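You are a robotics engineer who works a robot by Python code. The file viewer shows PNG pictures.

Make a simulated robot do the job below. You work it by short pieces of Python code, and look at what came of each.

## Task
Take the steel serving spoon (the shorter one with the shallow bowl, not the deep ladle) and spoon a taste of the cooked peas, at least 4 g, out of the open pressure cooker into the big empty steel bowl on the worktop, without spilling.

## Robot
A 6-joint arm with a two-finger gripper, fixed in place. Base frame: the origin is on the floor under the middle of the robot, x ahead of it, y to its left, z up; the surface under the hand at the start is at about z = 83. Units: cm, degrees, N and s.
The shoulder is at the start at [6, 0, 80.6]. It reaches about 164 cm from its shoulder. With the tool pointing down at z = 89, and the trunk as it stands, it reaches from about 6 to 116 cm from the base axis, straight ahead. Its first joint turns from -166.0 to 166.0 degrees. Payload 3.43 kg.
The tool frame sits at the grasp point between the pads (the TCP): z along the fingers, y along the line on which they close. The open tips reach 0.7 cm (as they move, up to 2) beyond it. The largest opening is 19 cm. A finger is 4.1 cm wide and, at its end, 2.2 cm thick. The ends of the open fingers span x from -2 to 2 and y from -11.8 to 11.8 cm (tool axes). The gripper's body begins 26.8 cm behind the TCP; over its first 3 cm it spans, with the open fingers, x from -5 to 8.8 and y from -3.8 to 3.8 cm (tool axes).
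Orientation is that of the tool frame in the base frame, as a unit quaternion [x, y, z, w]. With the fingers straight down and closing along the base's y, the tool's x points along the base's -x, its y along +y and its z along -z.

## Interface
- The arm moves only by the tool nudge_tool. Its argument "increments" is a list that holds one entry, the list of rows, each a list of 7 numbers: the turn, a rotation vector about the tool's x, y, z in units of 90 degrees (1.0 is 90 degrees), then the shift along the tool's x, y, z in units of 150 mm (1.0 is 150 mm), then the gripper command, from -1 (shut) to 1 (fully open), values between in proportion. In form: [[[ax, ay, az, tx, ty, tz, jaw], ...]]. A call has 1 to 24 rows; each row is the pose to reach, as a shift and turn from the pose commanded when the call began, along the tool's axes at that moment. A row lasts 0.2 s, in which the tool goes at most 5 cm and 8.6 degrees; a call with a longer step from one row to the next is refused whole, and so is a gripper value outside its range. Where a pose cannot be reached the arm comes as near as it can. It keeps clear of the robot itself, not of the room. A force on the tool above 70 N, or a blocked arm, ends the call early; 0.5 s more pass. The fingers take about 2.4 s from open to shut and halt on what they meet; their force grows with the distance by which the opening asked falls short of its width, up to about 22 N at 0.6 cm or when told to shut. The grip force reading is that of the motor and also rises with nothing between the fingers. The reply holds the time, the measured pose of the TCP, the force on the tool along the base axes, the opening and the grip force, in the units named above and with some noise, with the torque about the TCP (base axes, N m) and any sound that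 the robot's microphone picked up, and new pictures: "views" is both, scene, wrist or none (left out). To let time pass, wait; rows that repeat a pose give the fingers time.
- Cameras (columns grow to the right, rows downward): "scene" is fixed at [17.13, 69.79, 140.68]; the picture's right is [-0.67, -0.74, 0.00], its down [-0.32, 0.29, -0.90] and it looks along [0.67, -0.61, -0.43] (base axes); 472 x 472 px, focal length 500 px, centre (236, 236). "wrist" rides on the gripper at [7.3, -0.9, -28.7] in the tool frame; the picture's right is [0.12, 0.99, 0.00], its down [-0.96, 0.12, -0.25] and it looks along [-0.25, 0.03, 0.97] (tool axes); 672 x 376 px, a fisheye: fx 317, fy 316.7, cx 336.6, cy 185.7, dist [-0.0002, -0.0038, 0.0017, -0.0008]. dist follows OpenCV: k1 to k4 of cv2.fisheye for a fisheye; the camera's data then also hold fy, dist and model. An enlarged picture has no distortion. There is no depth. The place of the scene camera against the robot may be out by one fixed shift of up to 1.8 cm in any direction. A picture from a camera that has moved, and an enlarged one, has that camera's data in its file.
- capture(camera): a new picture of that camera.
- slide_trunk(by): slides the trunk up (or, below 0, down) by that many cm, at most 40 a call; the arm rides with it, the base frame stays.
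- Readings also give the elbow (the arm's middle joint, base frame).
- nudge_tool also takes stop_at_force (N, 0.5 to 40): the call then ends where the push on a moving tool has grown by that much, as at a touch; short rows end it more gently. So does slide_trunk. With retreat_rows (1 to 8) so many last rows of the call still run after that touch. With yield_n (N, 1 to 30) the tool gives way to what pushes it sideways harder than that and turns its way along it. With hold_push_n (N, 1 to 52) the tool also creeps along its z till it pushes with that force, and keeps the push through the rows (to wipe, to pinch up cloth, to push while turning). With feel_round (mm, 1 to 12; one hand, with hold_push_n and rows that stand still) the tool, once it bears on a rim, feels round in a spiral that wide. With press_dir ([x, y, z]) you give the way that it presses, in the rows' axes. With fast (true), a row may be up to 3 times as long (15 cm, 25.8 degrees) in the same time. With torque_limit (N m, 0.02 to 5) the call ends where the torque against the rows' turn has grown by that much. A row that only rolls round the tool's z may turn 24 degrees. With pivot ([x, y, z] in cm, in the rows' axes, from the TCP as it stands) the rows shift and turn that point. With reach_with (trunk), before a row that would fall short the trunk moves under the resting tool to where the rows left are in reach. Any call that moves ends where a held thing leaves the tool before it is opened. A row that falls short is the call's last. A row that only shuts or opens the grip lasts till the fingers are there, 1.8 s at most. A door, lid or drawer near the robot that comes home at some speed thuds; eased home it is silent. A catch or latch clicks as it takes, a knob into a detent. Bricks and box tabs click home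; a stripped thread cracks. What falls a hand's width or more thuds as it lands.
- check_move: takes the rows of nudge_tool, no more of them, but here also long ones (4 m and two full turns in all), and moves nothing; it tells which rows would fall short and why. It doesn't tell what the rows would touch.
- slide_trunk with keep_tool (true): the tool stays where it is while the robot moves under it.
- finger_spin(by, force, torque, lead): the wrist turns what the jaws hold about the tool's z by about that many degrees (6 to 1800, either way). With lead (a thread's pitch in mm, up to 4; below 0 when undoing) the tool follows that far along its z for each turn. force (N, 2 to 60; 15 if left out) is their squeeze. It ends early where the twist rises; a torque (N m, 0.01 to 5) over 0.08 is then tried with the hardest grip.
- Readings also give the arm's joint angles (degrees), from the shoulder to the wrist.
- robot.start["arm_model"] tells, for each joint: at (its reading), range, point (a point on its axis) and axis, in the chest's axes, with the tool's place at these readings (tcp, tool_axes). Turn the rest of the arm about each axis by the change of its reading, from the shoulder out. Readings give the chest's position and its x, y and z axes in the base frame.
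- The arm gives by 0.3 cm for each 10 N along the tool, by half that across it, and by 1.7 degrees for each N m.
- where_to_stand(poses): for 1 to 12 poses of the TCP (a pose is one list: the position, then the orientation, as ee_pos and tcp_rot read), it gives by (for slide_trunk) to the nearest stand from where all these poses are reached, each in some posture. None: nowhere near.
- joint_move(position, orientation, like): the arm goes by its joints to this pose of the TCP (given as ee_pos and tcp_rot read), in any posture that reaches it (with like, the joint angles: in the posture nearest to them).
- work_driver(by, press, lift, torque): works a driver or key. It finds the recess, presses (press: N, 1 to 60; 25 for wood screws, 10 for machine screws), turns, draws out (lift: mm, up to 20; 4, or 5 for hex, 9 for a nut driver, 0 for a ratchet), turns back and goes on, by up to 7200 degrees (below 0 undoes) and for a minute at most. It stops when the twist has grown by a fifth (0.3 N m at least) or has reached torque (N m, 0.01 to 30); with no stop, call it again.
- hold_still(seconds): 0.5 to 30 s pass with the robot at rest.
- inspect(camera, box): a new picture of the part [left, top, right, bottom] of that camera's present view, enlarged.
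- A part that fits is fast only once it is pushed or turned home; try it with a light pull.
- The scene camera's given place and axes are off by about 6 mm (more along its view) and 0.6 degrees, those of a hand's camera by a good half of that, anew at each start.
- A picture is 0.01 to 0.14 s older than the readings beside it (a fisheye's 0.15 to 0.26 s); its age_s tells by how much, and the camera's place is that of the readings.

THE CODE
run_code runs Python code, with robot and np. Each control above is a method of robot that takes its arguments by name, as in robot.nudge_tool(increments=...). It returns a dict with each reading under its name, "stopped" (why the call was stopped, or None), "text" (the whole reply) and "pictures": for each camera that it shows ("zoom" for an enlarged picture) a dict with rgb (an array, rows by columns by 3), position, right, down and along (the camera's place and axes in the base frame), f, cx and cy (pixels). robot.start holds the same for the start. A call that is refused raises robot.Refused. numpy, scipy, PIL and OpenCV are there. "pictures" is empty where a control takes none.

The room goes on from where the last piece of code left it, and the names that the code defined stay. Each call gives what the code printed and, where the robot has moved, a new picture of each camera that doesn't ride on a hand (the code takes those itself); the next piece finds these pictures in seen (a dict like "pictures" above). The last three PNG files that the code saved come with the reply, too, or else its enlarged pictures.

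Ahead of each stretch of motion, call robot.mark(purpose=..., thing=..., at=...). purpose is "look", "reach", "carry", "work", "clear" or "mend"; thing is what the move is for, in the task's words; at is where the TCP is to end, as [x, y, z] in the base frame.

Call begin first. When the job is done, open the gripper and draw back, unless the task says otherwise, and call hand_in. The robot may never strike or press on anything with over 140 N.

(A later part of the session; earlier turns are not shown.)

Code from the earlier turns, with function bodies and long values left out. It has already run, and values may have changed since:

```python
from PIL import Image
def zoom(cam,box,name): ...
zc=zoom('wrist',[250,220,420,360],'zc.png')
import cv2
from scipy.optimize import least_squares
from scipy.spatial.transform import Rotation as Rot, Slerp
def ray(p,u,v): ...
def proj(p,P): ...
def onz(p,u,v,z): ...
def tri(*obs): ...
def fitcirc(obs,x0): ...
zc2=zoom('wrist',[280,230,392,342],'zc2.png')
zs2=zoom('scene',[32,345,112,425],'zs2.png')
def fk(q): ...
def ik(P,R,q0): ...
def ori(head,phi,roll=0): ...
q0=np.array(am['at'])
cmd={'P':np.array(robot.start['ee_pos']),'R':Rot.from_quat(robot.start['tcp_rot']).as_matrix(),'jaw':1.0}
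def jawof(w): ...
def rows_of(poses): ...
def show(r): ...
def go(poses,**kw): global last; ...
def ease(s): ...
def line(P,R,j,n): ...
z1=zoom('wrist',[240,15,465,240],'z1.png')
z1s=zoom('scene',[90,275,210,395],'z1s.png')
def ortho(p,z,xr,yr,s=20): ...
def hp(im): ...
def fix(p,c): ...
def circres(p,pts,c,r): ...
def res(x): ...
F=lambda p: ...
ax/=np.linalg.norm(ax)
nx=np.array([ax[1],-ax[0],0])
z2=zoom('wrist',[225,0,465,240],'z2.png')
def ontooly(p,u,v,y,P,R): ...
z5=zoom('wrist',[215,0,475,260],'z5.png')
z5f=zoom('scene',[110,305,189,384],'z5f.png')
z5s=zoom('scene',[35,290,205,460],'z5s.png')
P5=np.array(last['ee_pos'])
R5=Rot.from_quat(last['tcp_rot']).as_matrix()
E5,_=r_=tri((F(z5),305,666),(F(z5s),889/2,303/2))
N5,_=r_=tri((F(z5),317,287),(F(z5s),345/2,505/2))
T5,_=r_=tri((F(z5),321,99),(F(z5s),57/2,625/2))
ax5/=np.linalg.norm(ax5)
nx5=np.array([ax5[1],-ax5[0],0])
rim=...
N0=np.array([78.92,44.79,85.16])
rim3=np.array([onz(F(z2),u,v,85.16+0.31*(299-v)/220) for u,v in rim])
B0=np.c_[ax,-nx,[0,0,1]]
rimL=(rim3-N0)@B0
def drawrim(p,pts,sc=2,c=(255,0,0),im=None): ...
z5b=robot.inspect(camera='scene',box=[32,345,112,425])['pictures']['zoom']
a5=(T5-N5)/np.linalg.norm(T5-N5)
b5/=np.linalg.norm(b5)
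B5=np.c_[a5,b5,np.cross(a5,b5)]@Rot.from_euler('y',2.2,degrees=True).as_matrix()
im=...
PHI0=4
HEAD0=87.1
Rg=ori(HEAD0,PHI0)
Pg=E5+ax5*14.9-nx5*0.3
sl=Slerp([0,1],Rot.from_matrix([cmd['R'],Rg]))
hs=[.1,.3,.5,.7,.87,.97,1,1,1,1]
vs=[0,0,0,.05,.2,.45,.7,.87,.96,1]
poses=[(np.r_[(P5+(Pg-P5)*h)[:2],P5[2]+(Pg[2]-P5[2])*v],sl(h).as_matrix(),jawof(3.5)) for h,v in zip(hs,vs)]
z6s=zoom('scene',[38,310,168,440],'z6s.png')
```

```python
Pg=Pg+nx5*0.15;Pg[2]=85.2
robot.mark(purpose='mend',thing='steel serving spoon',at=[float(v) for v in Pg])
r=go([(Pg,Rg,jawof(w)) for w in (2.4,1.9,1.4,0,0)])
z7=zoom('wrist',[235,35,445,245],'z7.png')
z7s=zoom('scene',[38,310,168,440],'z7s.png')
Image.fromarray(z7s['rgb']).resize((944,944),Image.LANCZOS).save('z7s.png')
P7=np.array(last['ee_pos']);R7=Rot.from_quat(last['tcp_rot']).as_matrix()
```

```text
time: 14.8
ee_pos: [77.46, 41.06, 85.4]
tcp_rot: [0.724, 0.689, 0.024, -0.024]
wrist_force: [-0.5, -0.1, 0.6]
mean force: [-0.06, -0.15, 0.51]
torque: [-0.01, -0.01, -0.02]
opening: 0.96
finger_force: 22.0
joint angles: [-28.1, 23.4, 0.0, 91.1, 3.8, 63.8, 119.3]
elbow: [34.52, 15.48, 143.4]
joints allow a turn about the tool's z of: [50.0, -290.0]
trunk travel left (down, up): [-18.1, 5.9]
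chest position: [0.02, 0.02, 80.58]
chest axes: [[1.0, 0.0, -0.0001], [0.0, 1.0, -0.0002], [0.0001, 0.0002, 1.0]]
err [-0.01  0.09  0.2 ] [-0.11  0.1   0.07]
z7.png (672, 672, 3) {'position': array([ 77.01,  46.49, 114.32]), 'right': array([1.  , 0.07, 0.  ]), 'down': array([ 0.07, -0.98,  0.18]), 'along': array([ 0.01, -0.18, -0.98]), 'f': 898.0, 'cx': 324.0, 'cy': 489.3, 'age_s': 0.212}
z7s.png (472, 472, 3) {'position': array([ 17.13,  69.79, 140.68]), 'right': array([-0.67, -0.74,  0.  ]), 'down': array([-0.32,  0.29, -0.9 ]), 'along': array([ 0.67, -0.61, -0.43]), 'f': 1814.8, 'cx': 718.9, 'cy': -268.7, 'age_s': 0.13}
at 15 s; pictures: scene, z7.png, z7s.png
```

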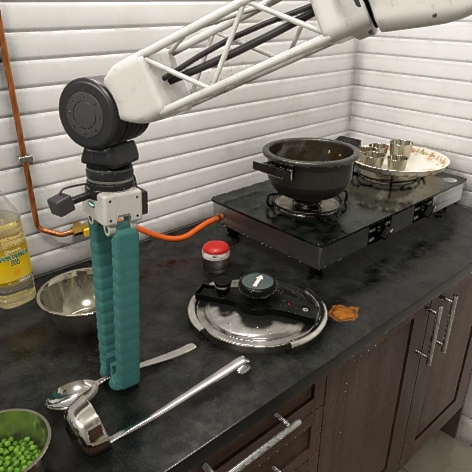

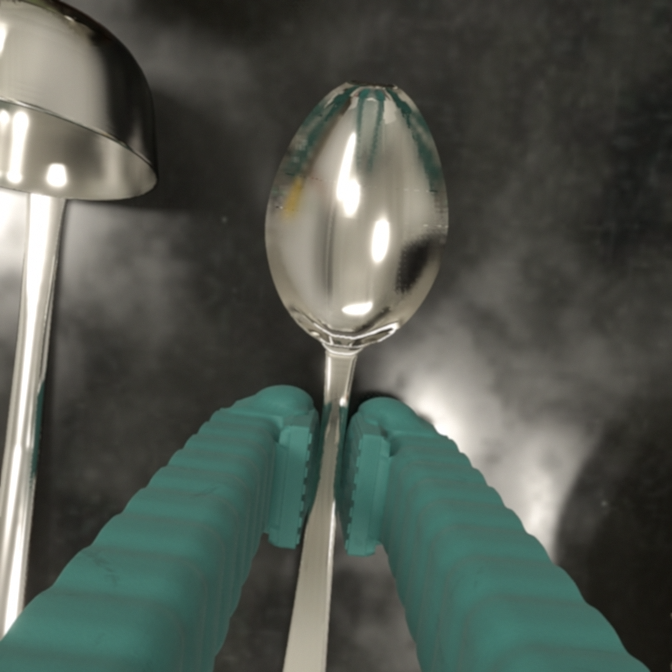

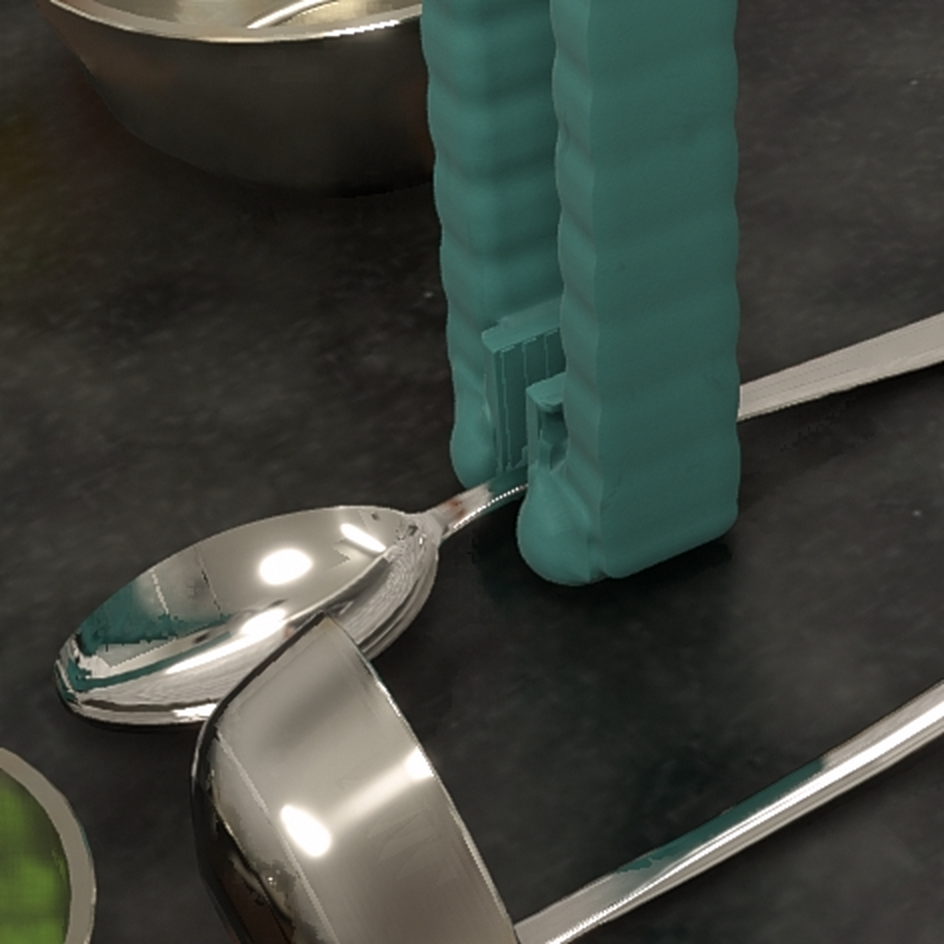

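```python
Pl=Pg+[0,-1,11]
robot.mark(purpose='carry',thing='steel serving spoon',at=[float(v) for v in Pl])
r=go(line(Pl,Rg,-1,8))
z8=zoom('wrist',[235,35,445,245],'z8.png')
z8s=zoom('scene',[25,235,205,415],'z8s.png')
Image.fromarray(z8s['rgb']).resize((944,944),Image.LANCZOS).save('z8s.png')
P8=np.array(last['ee_pos']);R8=Rot.from_quat(last['tcp_rot']).as_matrix()
```

```text
time: 16.9
ee_pos: [77.46, 40.09, 96.3]
tcp_rot: [0.724, 0.689, 0.023, -0.024]
wrist_force: [-0.7, -0.3, -0.8]
torque: [-0.03, 0.0, -0.02]
opening: 0.96
finger_force: 21.7
joint angles: [-27.5, 20.9, 0.0, 82.5, 3.5, 74.9, 119.4]
elbow: [32.42, 13.8, 145.38]
joints allow a turn about the tool's z of: [50.0, -290.0]
trunk travel left (down, up): [-18.1, 5.9]
chest position: [0.03, 0.03, 80.57]
chest axes: [[1.0, 0.0, -0.0001], [0.0, 1.0, -0.0002], [0.0001, 0.0002, 1.0]]
err [-0.01  0.12  0.1 ] [-0.19  0.18  0.07]
z8.png (672, 672, 3) {'position': array([ 76.95,  45.55, 125.42]), 'right': array([1.  , 0.07, 0.  ]), 'down': array([ 0.07, -0.98,  0.18]), 'along': array([ 0.02, -0.18, -0.98]), 'f': 898.0, 'cx': 324.0, 'cy': 489.3, 'age_s': 0.204}
z8s.png (472, 472, 3) {'position': array([ 17.13,  69.79, 140.68]), 'right': array([-0.67, -0.74,  0.  ]), 'down': array([-0.32,  0.29, -0.9 ]), 'along': array([ 0.67, -0.61, -0.43]), 'f': 1310.7, 'cx': 553.3, 'cy': 2.6, 'age_s': 0.123}
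at 17 s; pictures: scene, z8.png, z8s.png
```

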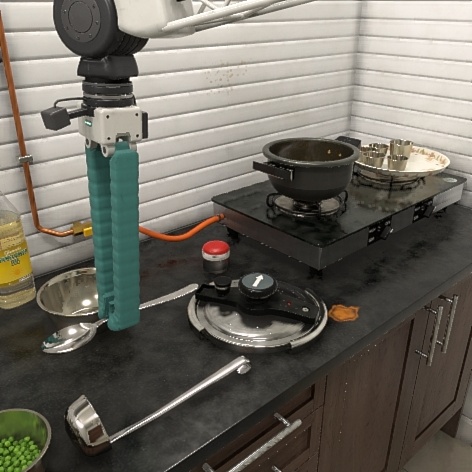

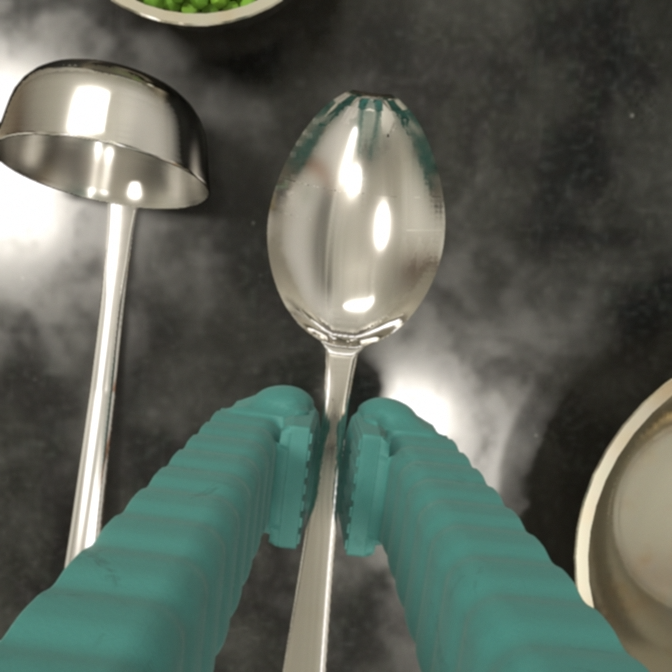

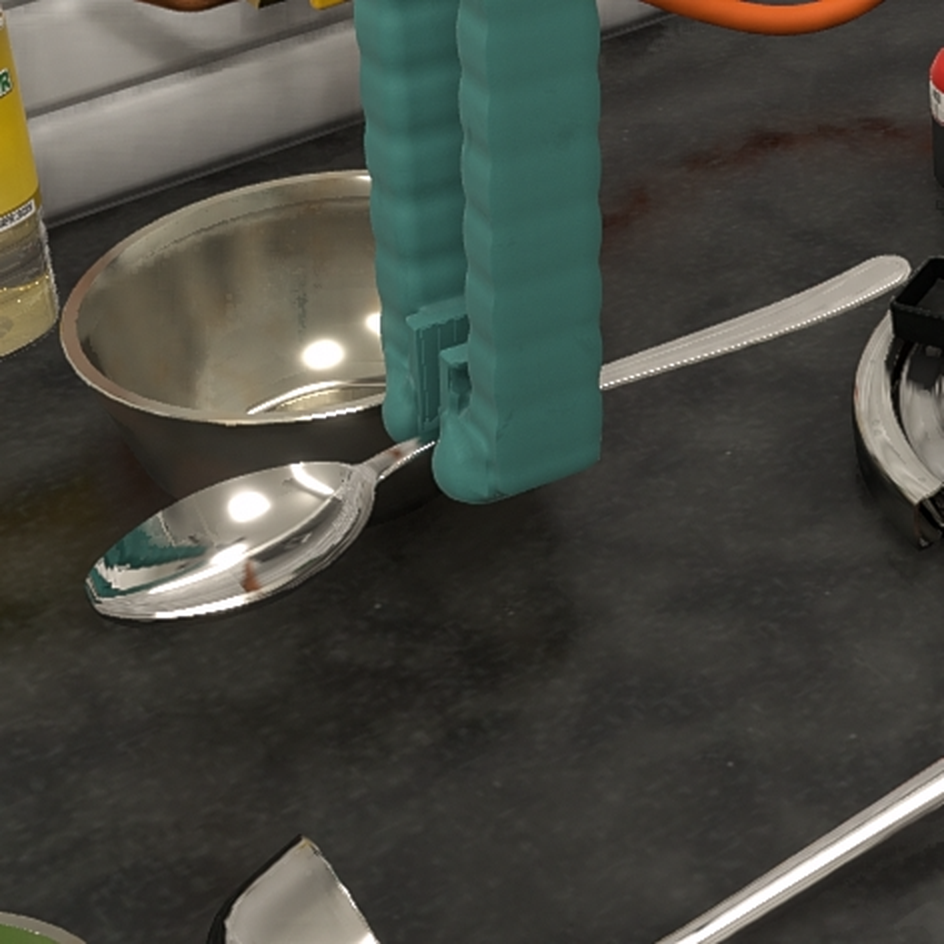

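```python
def intool(X,P,R): return R.T@(X-P)
for n,a_,b_ in [('tip7',(z7,371,84),(z7s,58/2,680/2)),('neck7',(z7,342,353),(z7s,437/2,527/2))]:
    X,e=tri((F(a_[0]),*a_[1:]),(F(b_[0]),*b_[1:]));print(n,X,intool(X,P7,R7),e)
for n,a_,b_ in [('tip8',(z8,371,94),(z8s,89/2,590/2)),('neck8',(z8,342,349),(z8s,373/2,472/2))]:
    X,e=tri((F(a_[0]),*a_[1:]),(F(b_[0]),*b_[1:]));print(n,X,intool(X,P8,R8),e)
for u,v in [(89,590),(373,472),(420,446),(610,372),(700,343),(780,317),(850,287),(908,265)]:
    print(*ontooly(z8s,u/2,v/2,0,P8,R8))
z8b=zoom('scene',[32,298,111,377],'z8b.png')
Image.fromarray(z8b['rgb']).resize((944,944),Image.LANCZOS).save('z8b.png')
z8c=zoom('wrist',[235,35,445,245],'z8c.png')
pts=[(160,250),(172,305),(200,355),(240,390),(290,409),(335,413),(400,403),(460,368),(500,315),(512,260)]
for z in [99.5,100,100.5]:
    P=np.array([onz(F(zc),u,v,z) for u,v in pts])
    s_=least_squares(lambda x:np.hypot(P[:,0]-x[0],P[:,1]-x[1])-x[2],[92,-22,9]);print(z,s_.x,np.abs(s_.fun).max())
Image.fromarray(ortho(F(zc),100.3,(81.5,105.5),(-34.7,-10.7),30)).save('or.png')
```

```text
tip7 [77.95 52.92 85.74] [11.87 -0.09  0.46] [0.08, 0.08]
neck7 [77.65 44.84 85.14] [ 3.76 -0.    0.52] [0.07, 0.07]
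tip8 [77.98 51.91 95.53] [11.75 -0.06  1.56] [0.01, 0.01]
neck8 [77.6  43.9  95.72] [ 3.76 -0.04  0.83] [0.15, 0.15]
[78.04 51.9  95.49] [11.74 -0.    1.6 ]
[77.64 43.72 95.65] [ 3.58 -0.    0.89]
[77.56 42.23 95.9 ] [2.11 0.   0.54]
[77.26 36.03 95.86] [-4.08  0.    0.17]
[77.1  32.9  95.63] [-7.22 -0.    0.19]
[76.96 30.   95.43] [-10.14   0.     0.2 ]
[76.83 27.34 95.51] [-12.79   0.    -0.05]
[76.71 25.07 95.47] [-15.06  -0.    -0.17]
z8b.png (472, 472, 3) {'position': array([ 17.13,  69.79, 140.68]), 'right': array([-0.67, -0.74,  0.  ]), 'down': array([-0.32,  0.29, -0.9 ]), 'along': array([ 0.67, -0.61, -0.43]), 'f': 2986.3, 'cx': 1218.8, 'cy': -370.4, 'age_s': 0.123}
z8c.png (672, 672, 3) {'position': array([ 76.95,  45.55, 125.42]), 'right': array([1.  , 0.07, 0.  ]), 'down': array([ 0.07, -0.98,  0.18]), 'along': array([ 0.02, -0.18, -0.98]), 'f': 898.0, 'cx': 324.0, 'cy': 489.3, 'age_s': 0.204}
99.5 [ 94.04 -22.61   9.85] 0.14108791489789319
100 [ 93.73 -22.64   9.76] 0.13979598433861185
100.5 [ 93.43 -22.67   9.67] 0.13850405349975148
at 17 s; pictures: z8b.png, z8c.png, or.png
```

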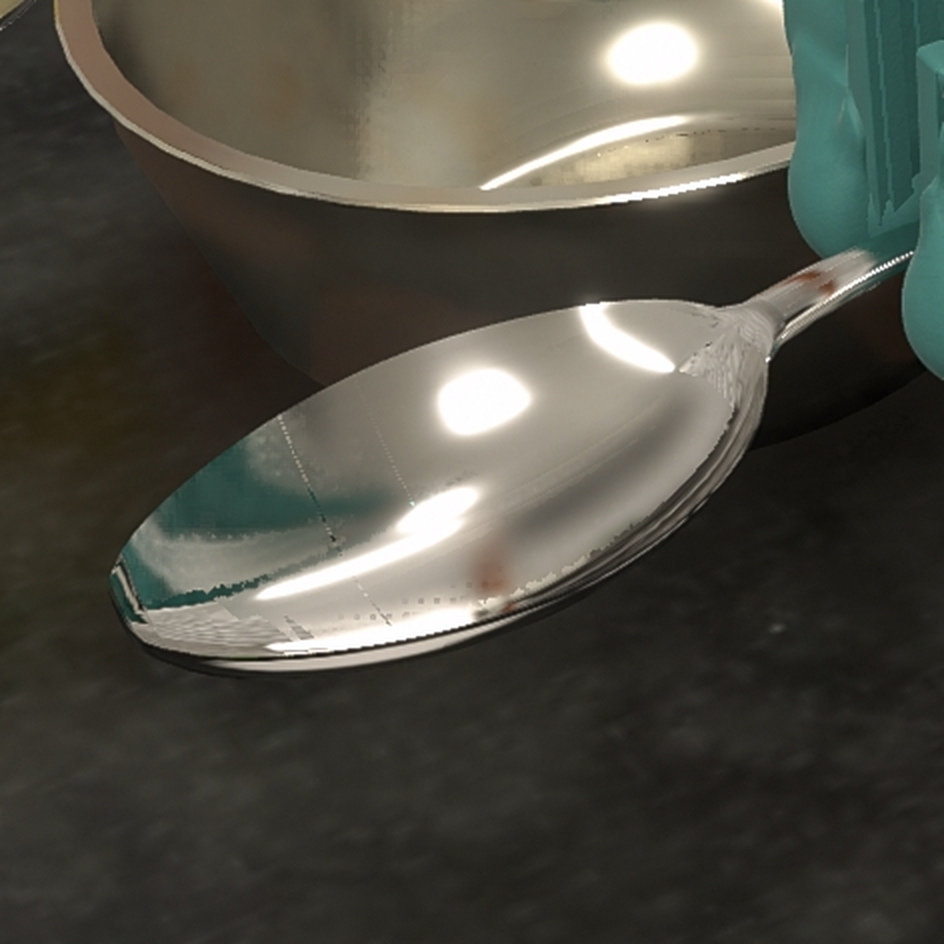

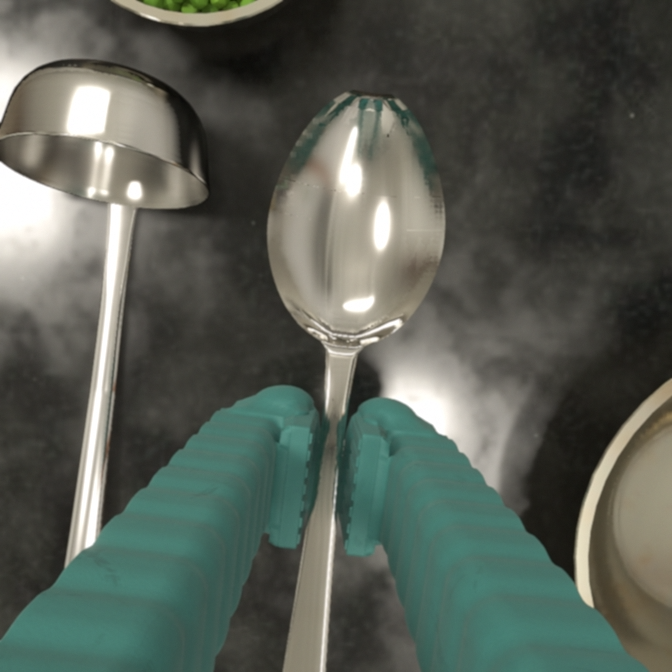

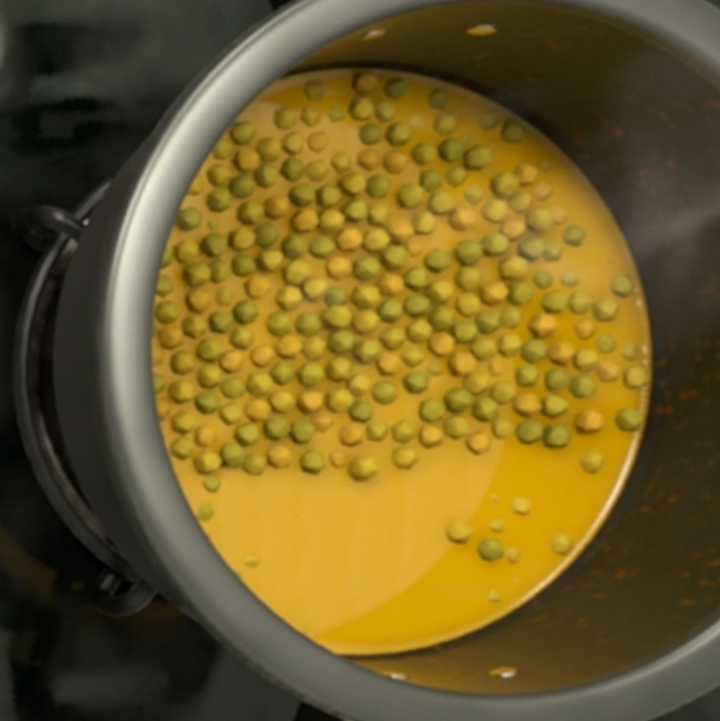

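```python
from scipy.interpolate import PchipInterpolator as Pch
from PIL import ImageDraw
tipT=np.array([11.75,0,1.58]);DROOP=5.2
POT=np.array([93.45,-22.66]);BOWL=np.array([96.15,37.08])
def spoonpose(tip,head,th,roll=0):
    R=ori(head,DROOP-th,roll);return np.array(tip,float)-R@tipT,R
def potpose(u,z,th,head=85):
    a=np.array([np.cos(np.radians(head)),np.sin(np.radians(head))]);return spoonpose(np.r_[POT+a*u,z],head,th)
def outline():
    t=np.linspace(0,1,15);c,s=np.cos(np.radians(DROOP)),np.sin(np.radians(DROOP))
    L=np.vstack([np.c_[-8.05*t,1.9*(1-(2*t-1)**2)**.7],np.c_[np.linspace(-8.1,-26.9,40),np.interp(np.linspace(8.1,26.9,40),[8.1,10,16,22,26.9],[.25,.1,.3,.85,.95])]])
    sp=np.c_[tipT[0]+L[:,0]*c-L[:,1]*s,0*L[:,0],tipT[2]+L[:,0]*s+L[:,1]*c]
    fg=np.array([[2.3,0,-10],[2.5,0,.8],[2.2,0,1.6],[1.4,0,2],[0,0,2],[-1.2,0,2],[-2,0,1.6],[-2.3,0,.8],[-2.3,0,-10]])
    return sp,fg
prof=np.array([(0,97),(6,97),(7.2,97.4),(8.6,98.6),(9.67,100.5),(10,103),(10.1,106.8),(10.4,107.25),(10.9,107.35),(11.6,106.9),(16,106.8)])
profd=np.vstack([np.linspace(prof[i],prof[i+1],15) for i in range(len(prof)-1)])
def clear(P,R,C=POT,pr=None):
    pr=profd if pr is None else pr
    sp,fg=outline();o=[]
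    for pts,w in ((sp[:15],.8),(sp[15:],.9),(fg,2.2)):
        X=np.vstack([P+(pts+[0,y,0])@R.T for y in (-w,0,w)]);rz=np.c_[np.linalg.norm(X[:,:2]-C,axis=1),X[:,2]]
        o.append(np.min(np.linalg.norm(rz[:,None]-pr[None],axis=2)))
    return np.array(o)
keys=[(-2,103,54),(-1.3,100.3,54),(0.5,99,51),(3,98.8,43),(5.5,99,35),(7.2,99.9,29),(7.6,101.5,23.5),(7.4,104,16.5),(6.5,107,8),(5.5,110.5,0),(6,113,-3)]
im=Image.new('RGB',(1000,700),'white');d=ImageDraw.Draw(im);px=lambda u,z:(600+u*22,680-(z-95)*22)
for sg in (1,-1): d.line([px(sg*r_,z) for r_,z in prof],fill='black',width=3)
d.line([px(-9.6,100.5),px(9.6,100.5)],fill='orange')
for k in keys:
    P,R=potpose(*k);print(k,P,clear(P,R),*ik(P,R,q0))
    a=np.array([np.cos(np.radians(85)),np.sin(np.radians(85))])
    for pts,c in zip(outline(),('blue','green')):
        X=P+pts@R.T;d.line([px((x[:2]-POT)@a,x[2]) for x in X],fill=c)
im.save('plan.png')
for h in (90,100,110):
  for tip,th in [((96,41,97),0),((96,40,88),40),((96,38,86.5),60),((96,37,87),75)]:
    P,R=spoonpose(tip,h,th);print(h,th,P,*ik(P,R,q0))
```

```text
(-2, 103, 54) [ 92.7  -31.18 112.88] [3.21 4.01 3.41] [  0.06  28.5    0.    67.12 -48.56  90.    97.47] 9.947598300641403e-14
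(-1.3, 100.3, 54) [ 92.77 -30.48 110.18] [3.3  3.1  1.71] [ -0.38  28.64   0.    69.89 -48.53  88.41  99.94] 1.8474111129762605e-13
(0.5, 99, 51) [ 92.88 -29.19 108.53] [1.97 3.03 1.49] [ -0.27  28.63   0.    69.98 -45.59  87.76  99.82] 2.4158453015843406e-13
(3, 98.8, 43) [ 92.99 -27.96 107.25] [1.64 2.65 1.97] [  1.7   28.33   0.    67.62 -37.77  87.33  96.25] 2.1827872842550278e-11
(5.5, 99, 35) [ 93.11 -26.56 106.21] [1.72 1.88 3.27] [  3.88  28.22   0.    65.37 -29.82  87.44  92.75] 4.263256414560601e-14
(7.2, 99.9, 29) [ 93.2  -25.56 106.09] [1.82 1.52 4.24] [  5.73  28.3    0.    63.19 -23.81  88.34  89.93] 2.07425898679503e-09
(7.6, 101.5, 23.5) [ 93.18 -25.71 106.69] [2.14 1.34 4.18] [  8.22  28.62   0.    60.37 -18.27  89.96  86.63] 3.447553353908006e-11
(7.4, 104, 16.5) [ 93.12 -26.46 107.85] [2.58 1.44 3.57] [ 11.82  29.51   0.    56.04 -11.23  93.03  82.44] 3.410605131648481e-13
(6.5, 107, 8) [ 93.   -27.8  109.15] [3.56 1.65 2.68] [16.49 31.34  0.   50.42 -2.77 97.67 78.13] 1.7053025658242404e-13
(5.5, 110.5, 0) [ 92.9  -28.98 111.01] [5.83 2.8  2.76] [ 20.72  34.05   0.    43.4    5.16 103.91  75.46] 2.4868995751603507e-14
(6, 113, -3) [ 92.94 -28.49 112.89] [6.96 4.19 4.51] [ 21.71  35.55   0.    38.6    8.26 108.04  75.7 ] 4.263256414560601e-14
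90 0 [96.   29.16 97.51] [-15.75  32.51   0.    61.53   5.03  84.57 105.33] 1.3385630381890223e-09
90 40 [96.   31.25 96.  ] [-31.39  45.85   0.    45.41 -30.48 106.21 117.29] 1.2789769243681803e-13
90 60 [96.   32.52 97.01] [-36.42  54.68   0.    36.92 -48.1  117.96 114.4 ] 1.4644586035287887e-14
90 75 [96.   34.43 98.57] [-39.18  62.08   0.    29.46 -63.6  125.7  107.42] 4.845901457883883e-12
100 0 [98.06 29.34 97.51] [-15.44  35.34   0.    56.31   5.18  87.86  95.27] 2.842170943040401e-14
100 40 [97.52 31.39 96.  ] [-32.04  42.89   0.    51.43 -32.35  98.73 110.75] 4.263256414560601e-14
100 60 [96.95 32.6  97.01] [-37.8   48.65   0.    49.81 -49.09 106.99 113.81] 1.6159162896656198e-09
100 75 [96.45 34.46 98.57] [-41.02  53.61   0.    48.21 -61.47 113.75 113.59] 4.263256414560601e-14
110 0 [100.05  29.87  97.51] [-15.43  38.48   0.    50.33   5.19  91.6   85.56] 3.232969447708456e-13
110 40 [98.99 31.78 96.  ] [-32.47  40.05   0.    57.05 -33.87  91.19 104.27] 2.842170943040401e-14
110 60 [97.87 32.85 97.01] [-38.87  43.55   0.    60.31 -51.14  96.8  112.29] 9.947598300641403e-14
110 75 [96.88 34.58 98.57] [-42.54  47.32   0.    61.65 -62.9  103.18 116.21] 2.842170943040401e-14
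at 17 s; pictures: plan.png
```

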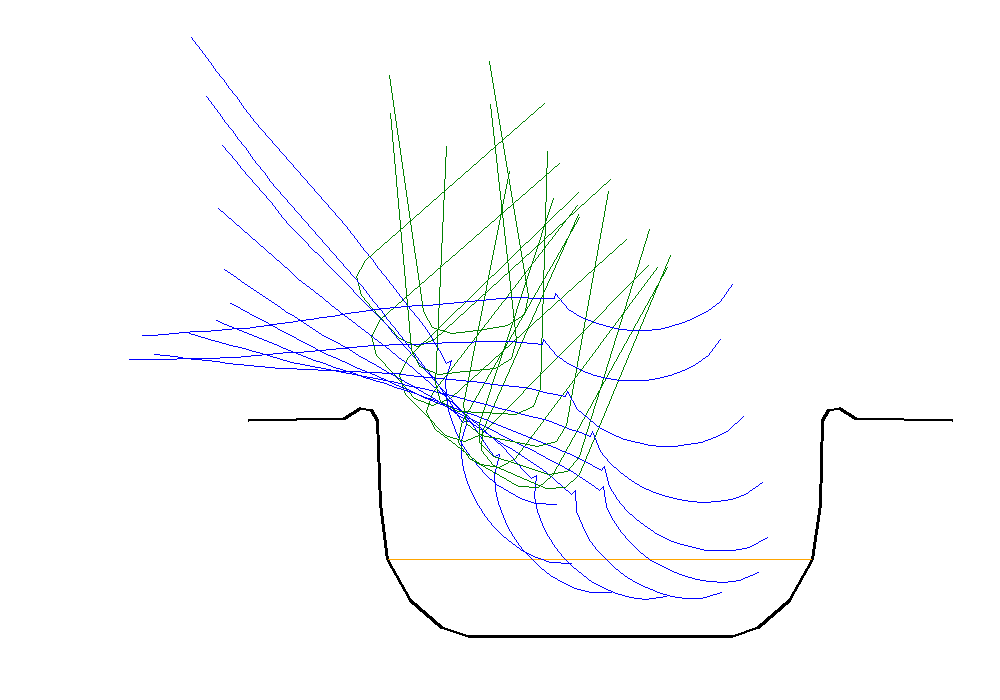

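```python
def spline(keys,n,wang=0.25,e=0.5):
    # keys: tip xyz, heading, pitch, roll
    K=np.array(keys,float);d=np.r_[0,np.cumsum(np.linalg.norm(np.diff(K,axis=0)*[1,1,1,wang,wang,wang],axis=1))]
    f=Pch(d/d[-1],K);out=[]
    for i in range(1,n+1):
        s=i/n;s=(1-e)*s+e*(3*s*s-2*s**3);k=f(s);out.append((*spoonpose(k[:3],*k[3:]),-1))
    return out
def pk(u,z,th,head=85):
    a=np.array([np.cos(np.radians(head)),np.sin(np.radians(head))]);return [*(POT+a*u),z,head,th,0]
def steps(poses):
    L=[(cmd['P'],cmd['R'])]+[p[:2] for p in poses]
    return max(np.linalg.norm(b[0]-a[0]) for a,b in zip(L,L[1:])),max(np.degrees(Rot.from_matrix(a[1].T@b[1]).magnitude()) for a,b in zip(L,L[1:]))
k0=[*(cmd['P']+cmd['R']@tipT),HEAD0,DROOP-PHI0,0]
kin=pk(-3,104.5,58)
poses=spline([k0,[82,34,104,87,15,0],[89,6,111.5,86,37,0],[92.6,-13,111.8,85,51,0],[93.2,-22.5,109,85,56.5,0],kin],24)
print(steps(poses),np.min([clear(P,R) for P,R,_ in poses],axis=0),robot.check_move(increments=[rows_of(poses)])['text'])
robot.mark(purpose='carry',thing='steel serving spoon to the pressure cooker',at=[float(v) for v in poses[-1][0]])
r=go(poses)
P9=np.array(last['ee_pos']);R9=Rot.from_quat(last['tcp_rot']).as_matrix()
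z9=zoom('wrist',[190,0,490,300],'z9.png')
z9w=zoom('wrist',[235,35,445,245],'z9w.png')
z9s=zoom('scene',[245,55,395,205],'z9s.png')
Image.fromarray(z9s['rgb']).resize((944,944),Image.LANCZOS).save('z9s.png')
```

```text
(np.float64(4.3257723186828185), np.float64(3.2866665888651885)) [3.02 4.9  5.03] every row is in reach
time: 22.4
ee_pos: [92.79, -31.34, 114.73]
tcp_rot: [0.661, 0.606, -0.326, 0.298]
wrist_force: [-0.9, -0.8, -0.3]
torque: [0.03, 0.0, 0.0]
opening: 0.96
finger_force: 21.8
joint angles: [-0.9, 28.8, 0.0, 66.8, -52.0, 91.3, 97.9]
elbow: [44.04, 0.82, 140.35]
joints allow a turn about the tool's z of: [70.0, -270.0]
trunk travel left (down, up): [-18.1, 5.9]
chest position: [0.03, 0.01, 80.58]
chest axes: [[1.0, 0.0, -0.0001], [0.0, 1.0, 0.0], [0.0001, 0.0, 1.0]]
err [ 0.11  0.13 -0.08] [ 0.36  0.03 -0.  ]
z9.png (672, 672, 3) {'position': array([ 94.22,  -4.27, 126.44]), 'right': array([ 1.  , -0.01, -0.1 ]), 'down': array([ 0.08, -0.4 ,  0.91]), 'along': array([-0.05, -0.92, -0.4 ]), 'f': 569.3, 'cx': 326.7, 'cy': 427.5, 'age_s': 0.201}
z9w.png (672, 672, 3) {'position': array([ 94.22,  -4.27, 126.44]), 'right': array([ 1.  , -0.01, -0.1 ]), 'down': array([ 0.08, -0.4 ,  0.91]), 'along': array([-0.05, -0.92, -0.4 ]), 'f': 898.0, 'cx': 324.0, 'cy': 489.3, 'age_s': 0.201}
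z9s.png (472, 472, 3) {'position': array([ 17.13,  69.79, 140.68]), 'right': array([-0.67, -0.74,  0.  ]), 'down': array([-0.32,  0.29, -0.9 ]), 'along': array([ 0.67, -0.61, -0.43]), 'f': 1572.8, 'cx': -28.3, 'cy': 569.5, 'age_s': 0.119}
at 22 s; pictures: scene, z9.png, z9w.png, z9s.png
```

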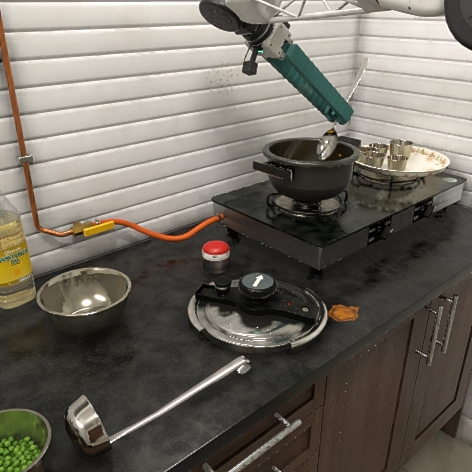

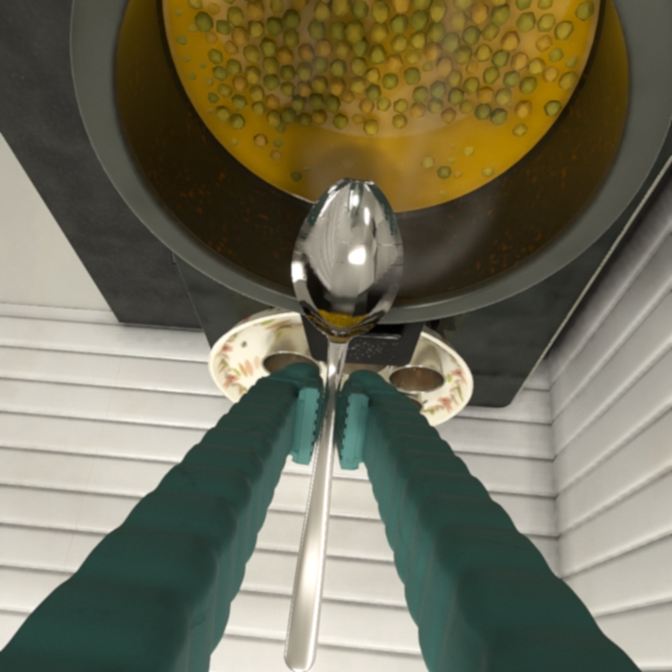

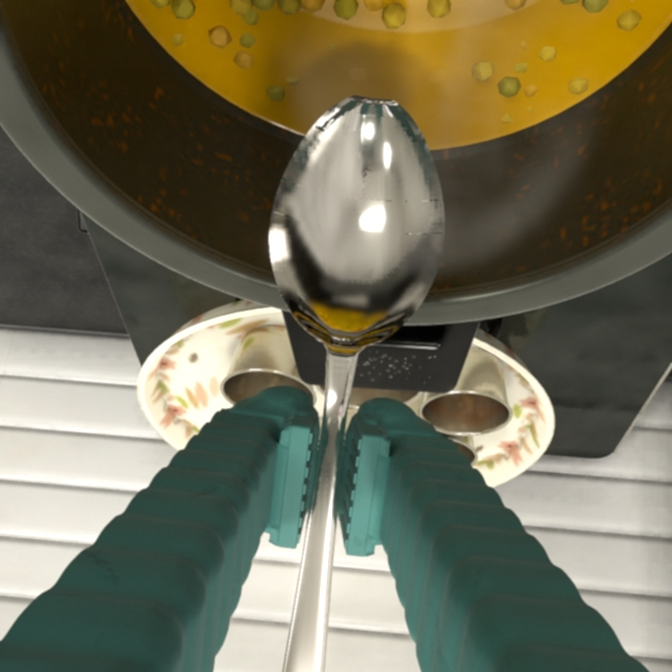

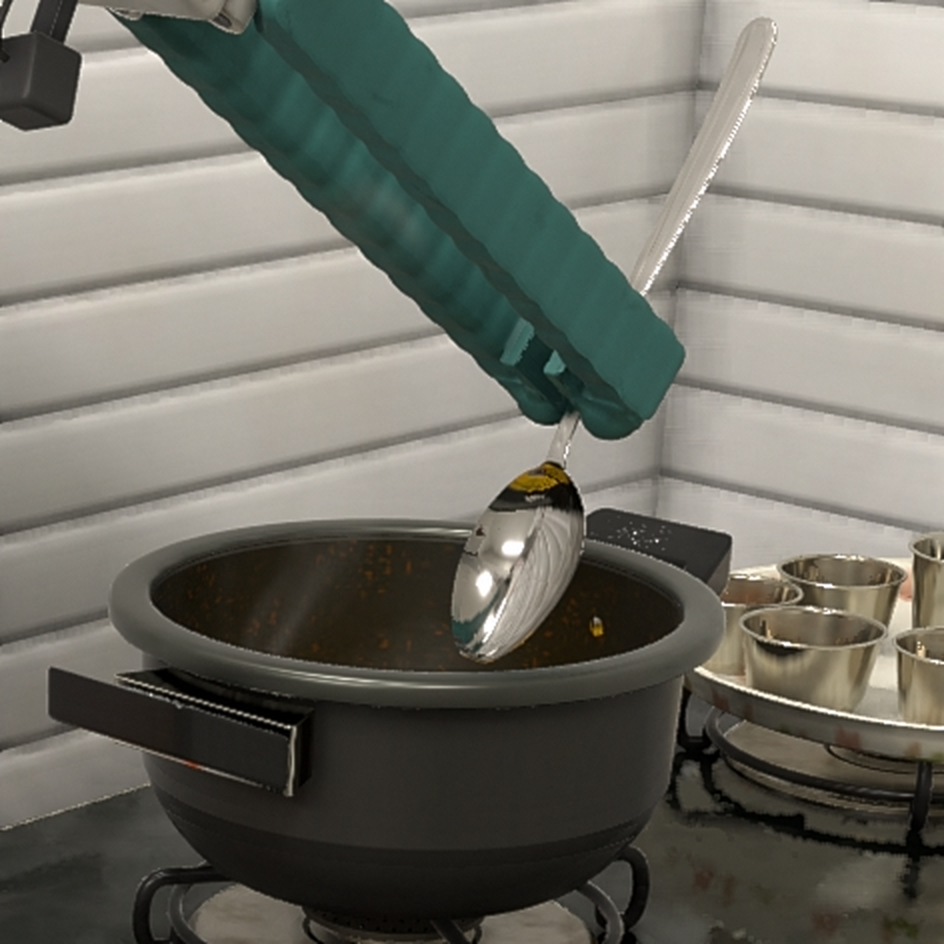

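```python
for a_,b_ in [((509,86),(145,356)),((483,72),(163,334)),((393,15),(231,262)),((438,7),(236,297)),((345,8),(241,222)),((579,86),(144,412))]:
    print(tri((F(z9w),*a_),(F(zc2),*b_)))
for n,a_,b_ in [('tip',(z9w,373,97),(z9s,476/2,659/2)),('neck',(z9w,342,351),(z9s,556/2,465/2)),('end',(z9,298,671),(z9s,765/2,17/2))]:
    X,e=tri((F(a_[0]),*a_[1:]),(F(b_[0]),*b_[1:]));print(n,X,intool(X,P9,R9),e)
P=np.array([onz(F(z9),u,v,106.9) for u,v in [(71,30),(90,150),(150,235),(250,298),(440,318),(560,272),(640,195)]])
s_=least_squares(lambda x:np.hypot(P[:,0]-x[0],P[:,1]-x[1])-x[2],[92,-22,9]);print('outer rim',s_.x,s_.fun)
P=np.array([onz(F(z9),u,v,106.9) for u,v in [(112,90),(130,165),(200,255),(430,304),(550,255),(632,120),(625,40)]])
s_=least_squares(lambda x:np.hypot(P[:,0]-x[0],P[:,1]-x[1])-x[2],[92,-22,9]);print('inner rim',s_.x,s_.fun)
print('pot handle speckle',tri((F(z9w),390,366),(F(z9s),642/2,535/2)))
```

```text
(array([ 97.96, -29.01, 100.08]), [0.02, 0.02])
(array([ 96.94, -28.43, 100.11]), [0.02, 0.02])
(array([ 93.61, -26.25, 100.21]), [0.02, 0.02])
(array([ 95.08, -25.92, 100.12]), [0.01, 0.01])
(array([ 91.98, -26.07, 100.2 ]), [0.0, 0.0])
(array([100.41, -28.84, 100.03]), [0.0, 0.0])
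tip [ 93.2  -26.49 103.68] [11.73 -0.01  2.88] [0.01, 0.01]
neck [ 92.88 -30.24 110.89] [3.71 0.   1.46] [0.05, 0.05]
end [ 92.06 -39.87 126.94] [-14.9    0.    -0.65] [0.07, 0.07]
outer rim [ 93.5  -22.84  11.89] [-0.12  0.07  0.12 -0.06 -0.09  0.04  0.04]
inner rim [ 93.46 -22.98  10.39] [-0.06 -0.02  0.16 -0.22  0.15  0.07 -0.07]
pot handle speckle (array([ 94.57, -38.64, 106.29]), [0.03, 0.03])
at 22 s; pictures: none, as the robot has not moved
```

```python
a1=robot.inspect(camera='scene',box=[295,55,405,165])['pictures']['zoom']
r=robot.hold_still(seconds=2);print(r['text'])
a2=robot.inspect(camera='scene',box=[295,55,405,165])['pictures']['zoom']
df=np.clip(128+2*(a2['rgb'].astype(int)-a1['rgb']),0,255).astype(np.uint8)
Image.fromarray(np.hstack([a2['rgb'],df])).resize((1888,944),Image.LANCZOS).save('df.png')
z10f=zoom('wrist',[280,110,392,222],'z10f.png')
```

```text
time: 24.4
ee_pos: [92.78, -31.34, 114.74]
tcp_rot: [0.662, 0.606, -0.326, 0.298]
wrist_force: [0.3, 0.3, -0.1]
mean force: [-0.07, 0.06, -0.81]
torque: [-0.02, 0.05, -0.02]
opening: 0.96
finger_force: 20.8
joint angles: [-0.9, 28.8, 0.0, 66.8, -52.1, 91.3, 97.9]
elbow: [44.04, 0.82, 140.35]
trunk travel left (down, up): [-18.1, 5.9]
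chest position: [0.03, 0.01, 80.57]
chest axes: [[1.0, 0.0, -0.0001], [0.0, 1.0, 0.0], [0.0001, 0.0, 1.0]]
z10f.png (672, 672, 3) {'position': array([ 94.22,  -4.26, 126.42]), 'right': array([ 1.  , -0.01, -0.1 ]), 'down': array([ 0.08, -0.4 ,  0.91]), 'along': array([-0.05, -0.92, -0.4 ]), 'f': 1845.5, 'cx': 339.6, 'cy': 455.8, 'age_s': 0.194}
at 24 s; pictures: scene, df.png, z10f.png
```

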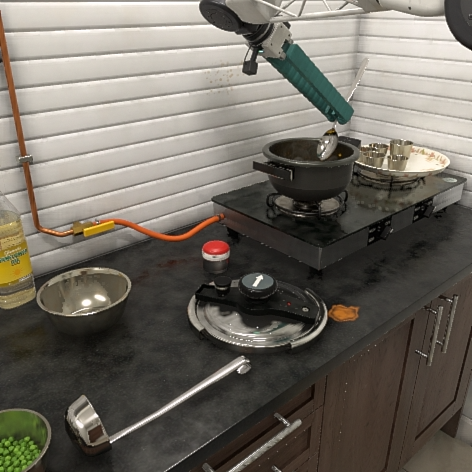

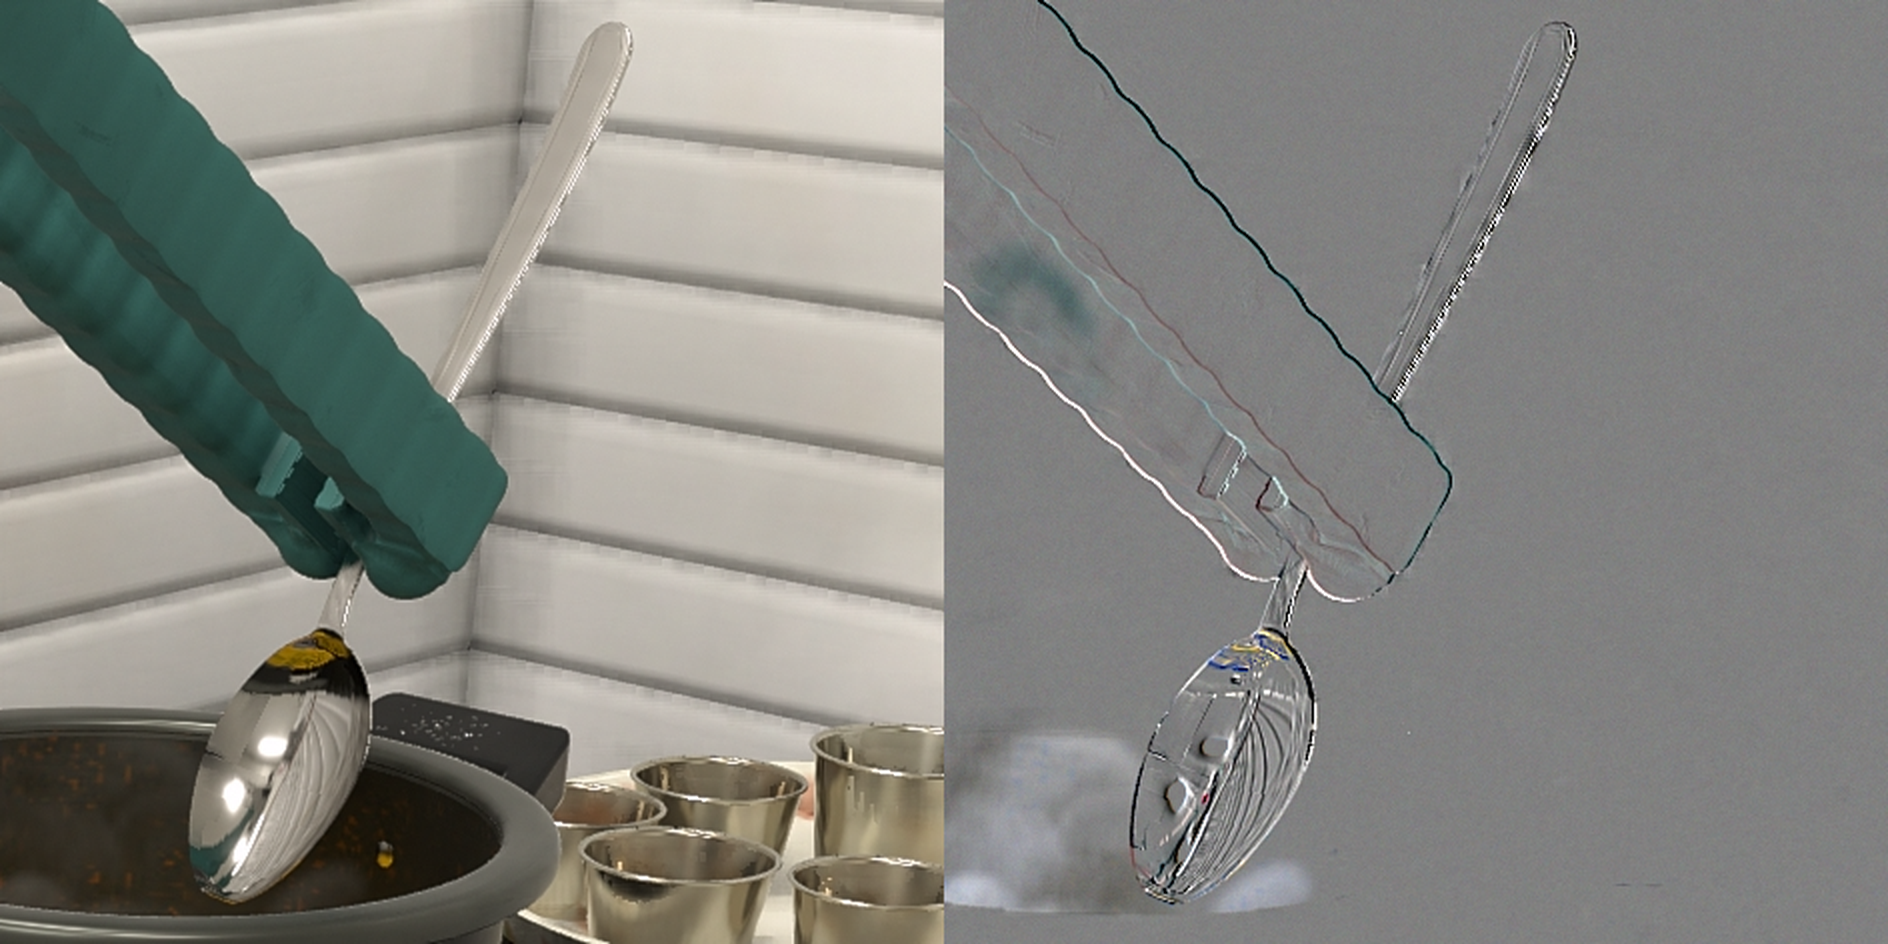

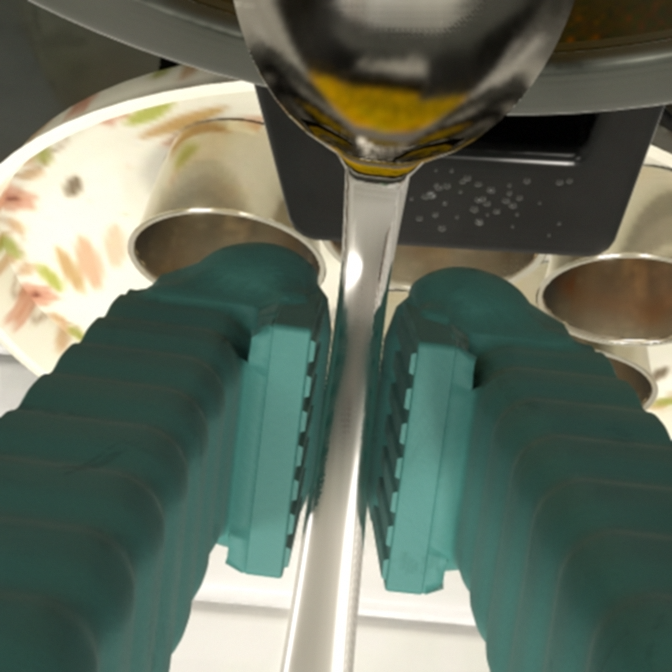

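```python
tipT=np.array([11.72,0,2.65]);DROOP=9.0;POT=np.array([93.47,-22.85])
def curkey():
    R=cmd['R'];y=R[:,1];head=np.degrees(np.arctan2(y[0],-y[1]));a=np.array([np.cos(np.radians(head)),np.sin(np.radians(head)),0])
    phi=np.degrees(np.arctan2(R[2,0],R[:,0]@a));return [*(cmd['P']+R@tipT),head,DROOP-phi,0]
print(curkey())
poses=spline([curkey(),pk(-2.0,100.6,60),pk(0,98.8,55),pk(2.8,98.4,46)],18,e=0.3)
print(steps(poses),np.min([clear(P,R) for P,R,_ in poses],axis=0))
assert np.min([clear(P,R) for P,R,_ in poses])>1.0
robot.mark(purpose='work',thing='cooked peas in the pressure cooker',at=[float(v) for v in poses[-1][0]])
r=go(poses,stop_at_force=3.5)
def look(sbox=[245,55,395,205]):
    global Pn,Rn,za,zb_,zsn
    Pn=np.array(last['ee_pos']);Rn=Rot.from_quat(last['tcp_rot']).as_matrix()
    za=robot.inspect(camera='wrist',box=[180,0,500,320])['pictures']['zoom'];Image.fromarray(za['rgb']).save('za.png')
    zb_=robot.inspect(camera='wrist',box=[235,35,445,245])['pictures']['zoom'];Image.fromarray(zb_['rgb']).save('zb_.png')
    zsn=robot.inspect(camera='scene',box=sbox)['pictures']['zoom']
    Image.fromarray(drawrim(zsn,Pn+outline()[0][::2]@Rn.T)).save('zsn.png')
look()
```

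```text
[np.float64(93.11267023561945), np.float64(-26.515696850147798), np.float64(103.87697484463799), np.float64(85.0), np.float64(61.800000000000004), 0]
(np.float64(0.6317845999417807), np.float64(1.4184732742898734)) [1.29 2.9  1.91]
time: 28.6
ee_pos: [93.26, -27.81, 107.44]
tcp_rot: [0.699, 0.642, -0.233, 0.213]
wrist_force: [-0.8, -0.4, -0.5]
torque: [0.06, 0.03, -0.07]
opening: 0.96
finger_force: 21.7
joint angles: [1.9, 28.6, 0.0, 66.4, -36.7, 87.9, 95.3]
elbow: [43.96, -1.27, 140.42]
joints allow a turn about the tool's z of: [70.0, -260.0]
trunk travel left (down, up): [-18.1, 5.9]
chest position: [0.03, 0.0, 80.57]
chest axes: [[1.0, 0.0, -0.0001], [0.0, 1.0, 0.0001], [0.0001, -0.0001, 1.0]]
err [ 0.22 -0.01 -0.13] [0.21 0.06 0.11]
at 29 s; pictures: scene, za.png, zb_.png, zsn.png
```

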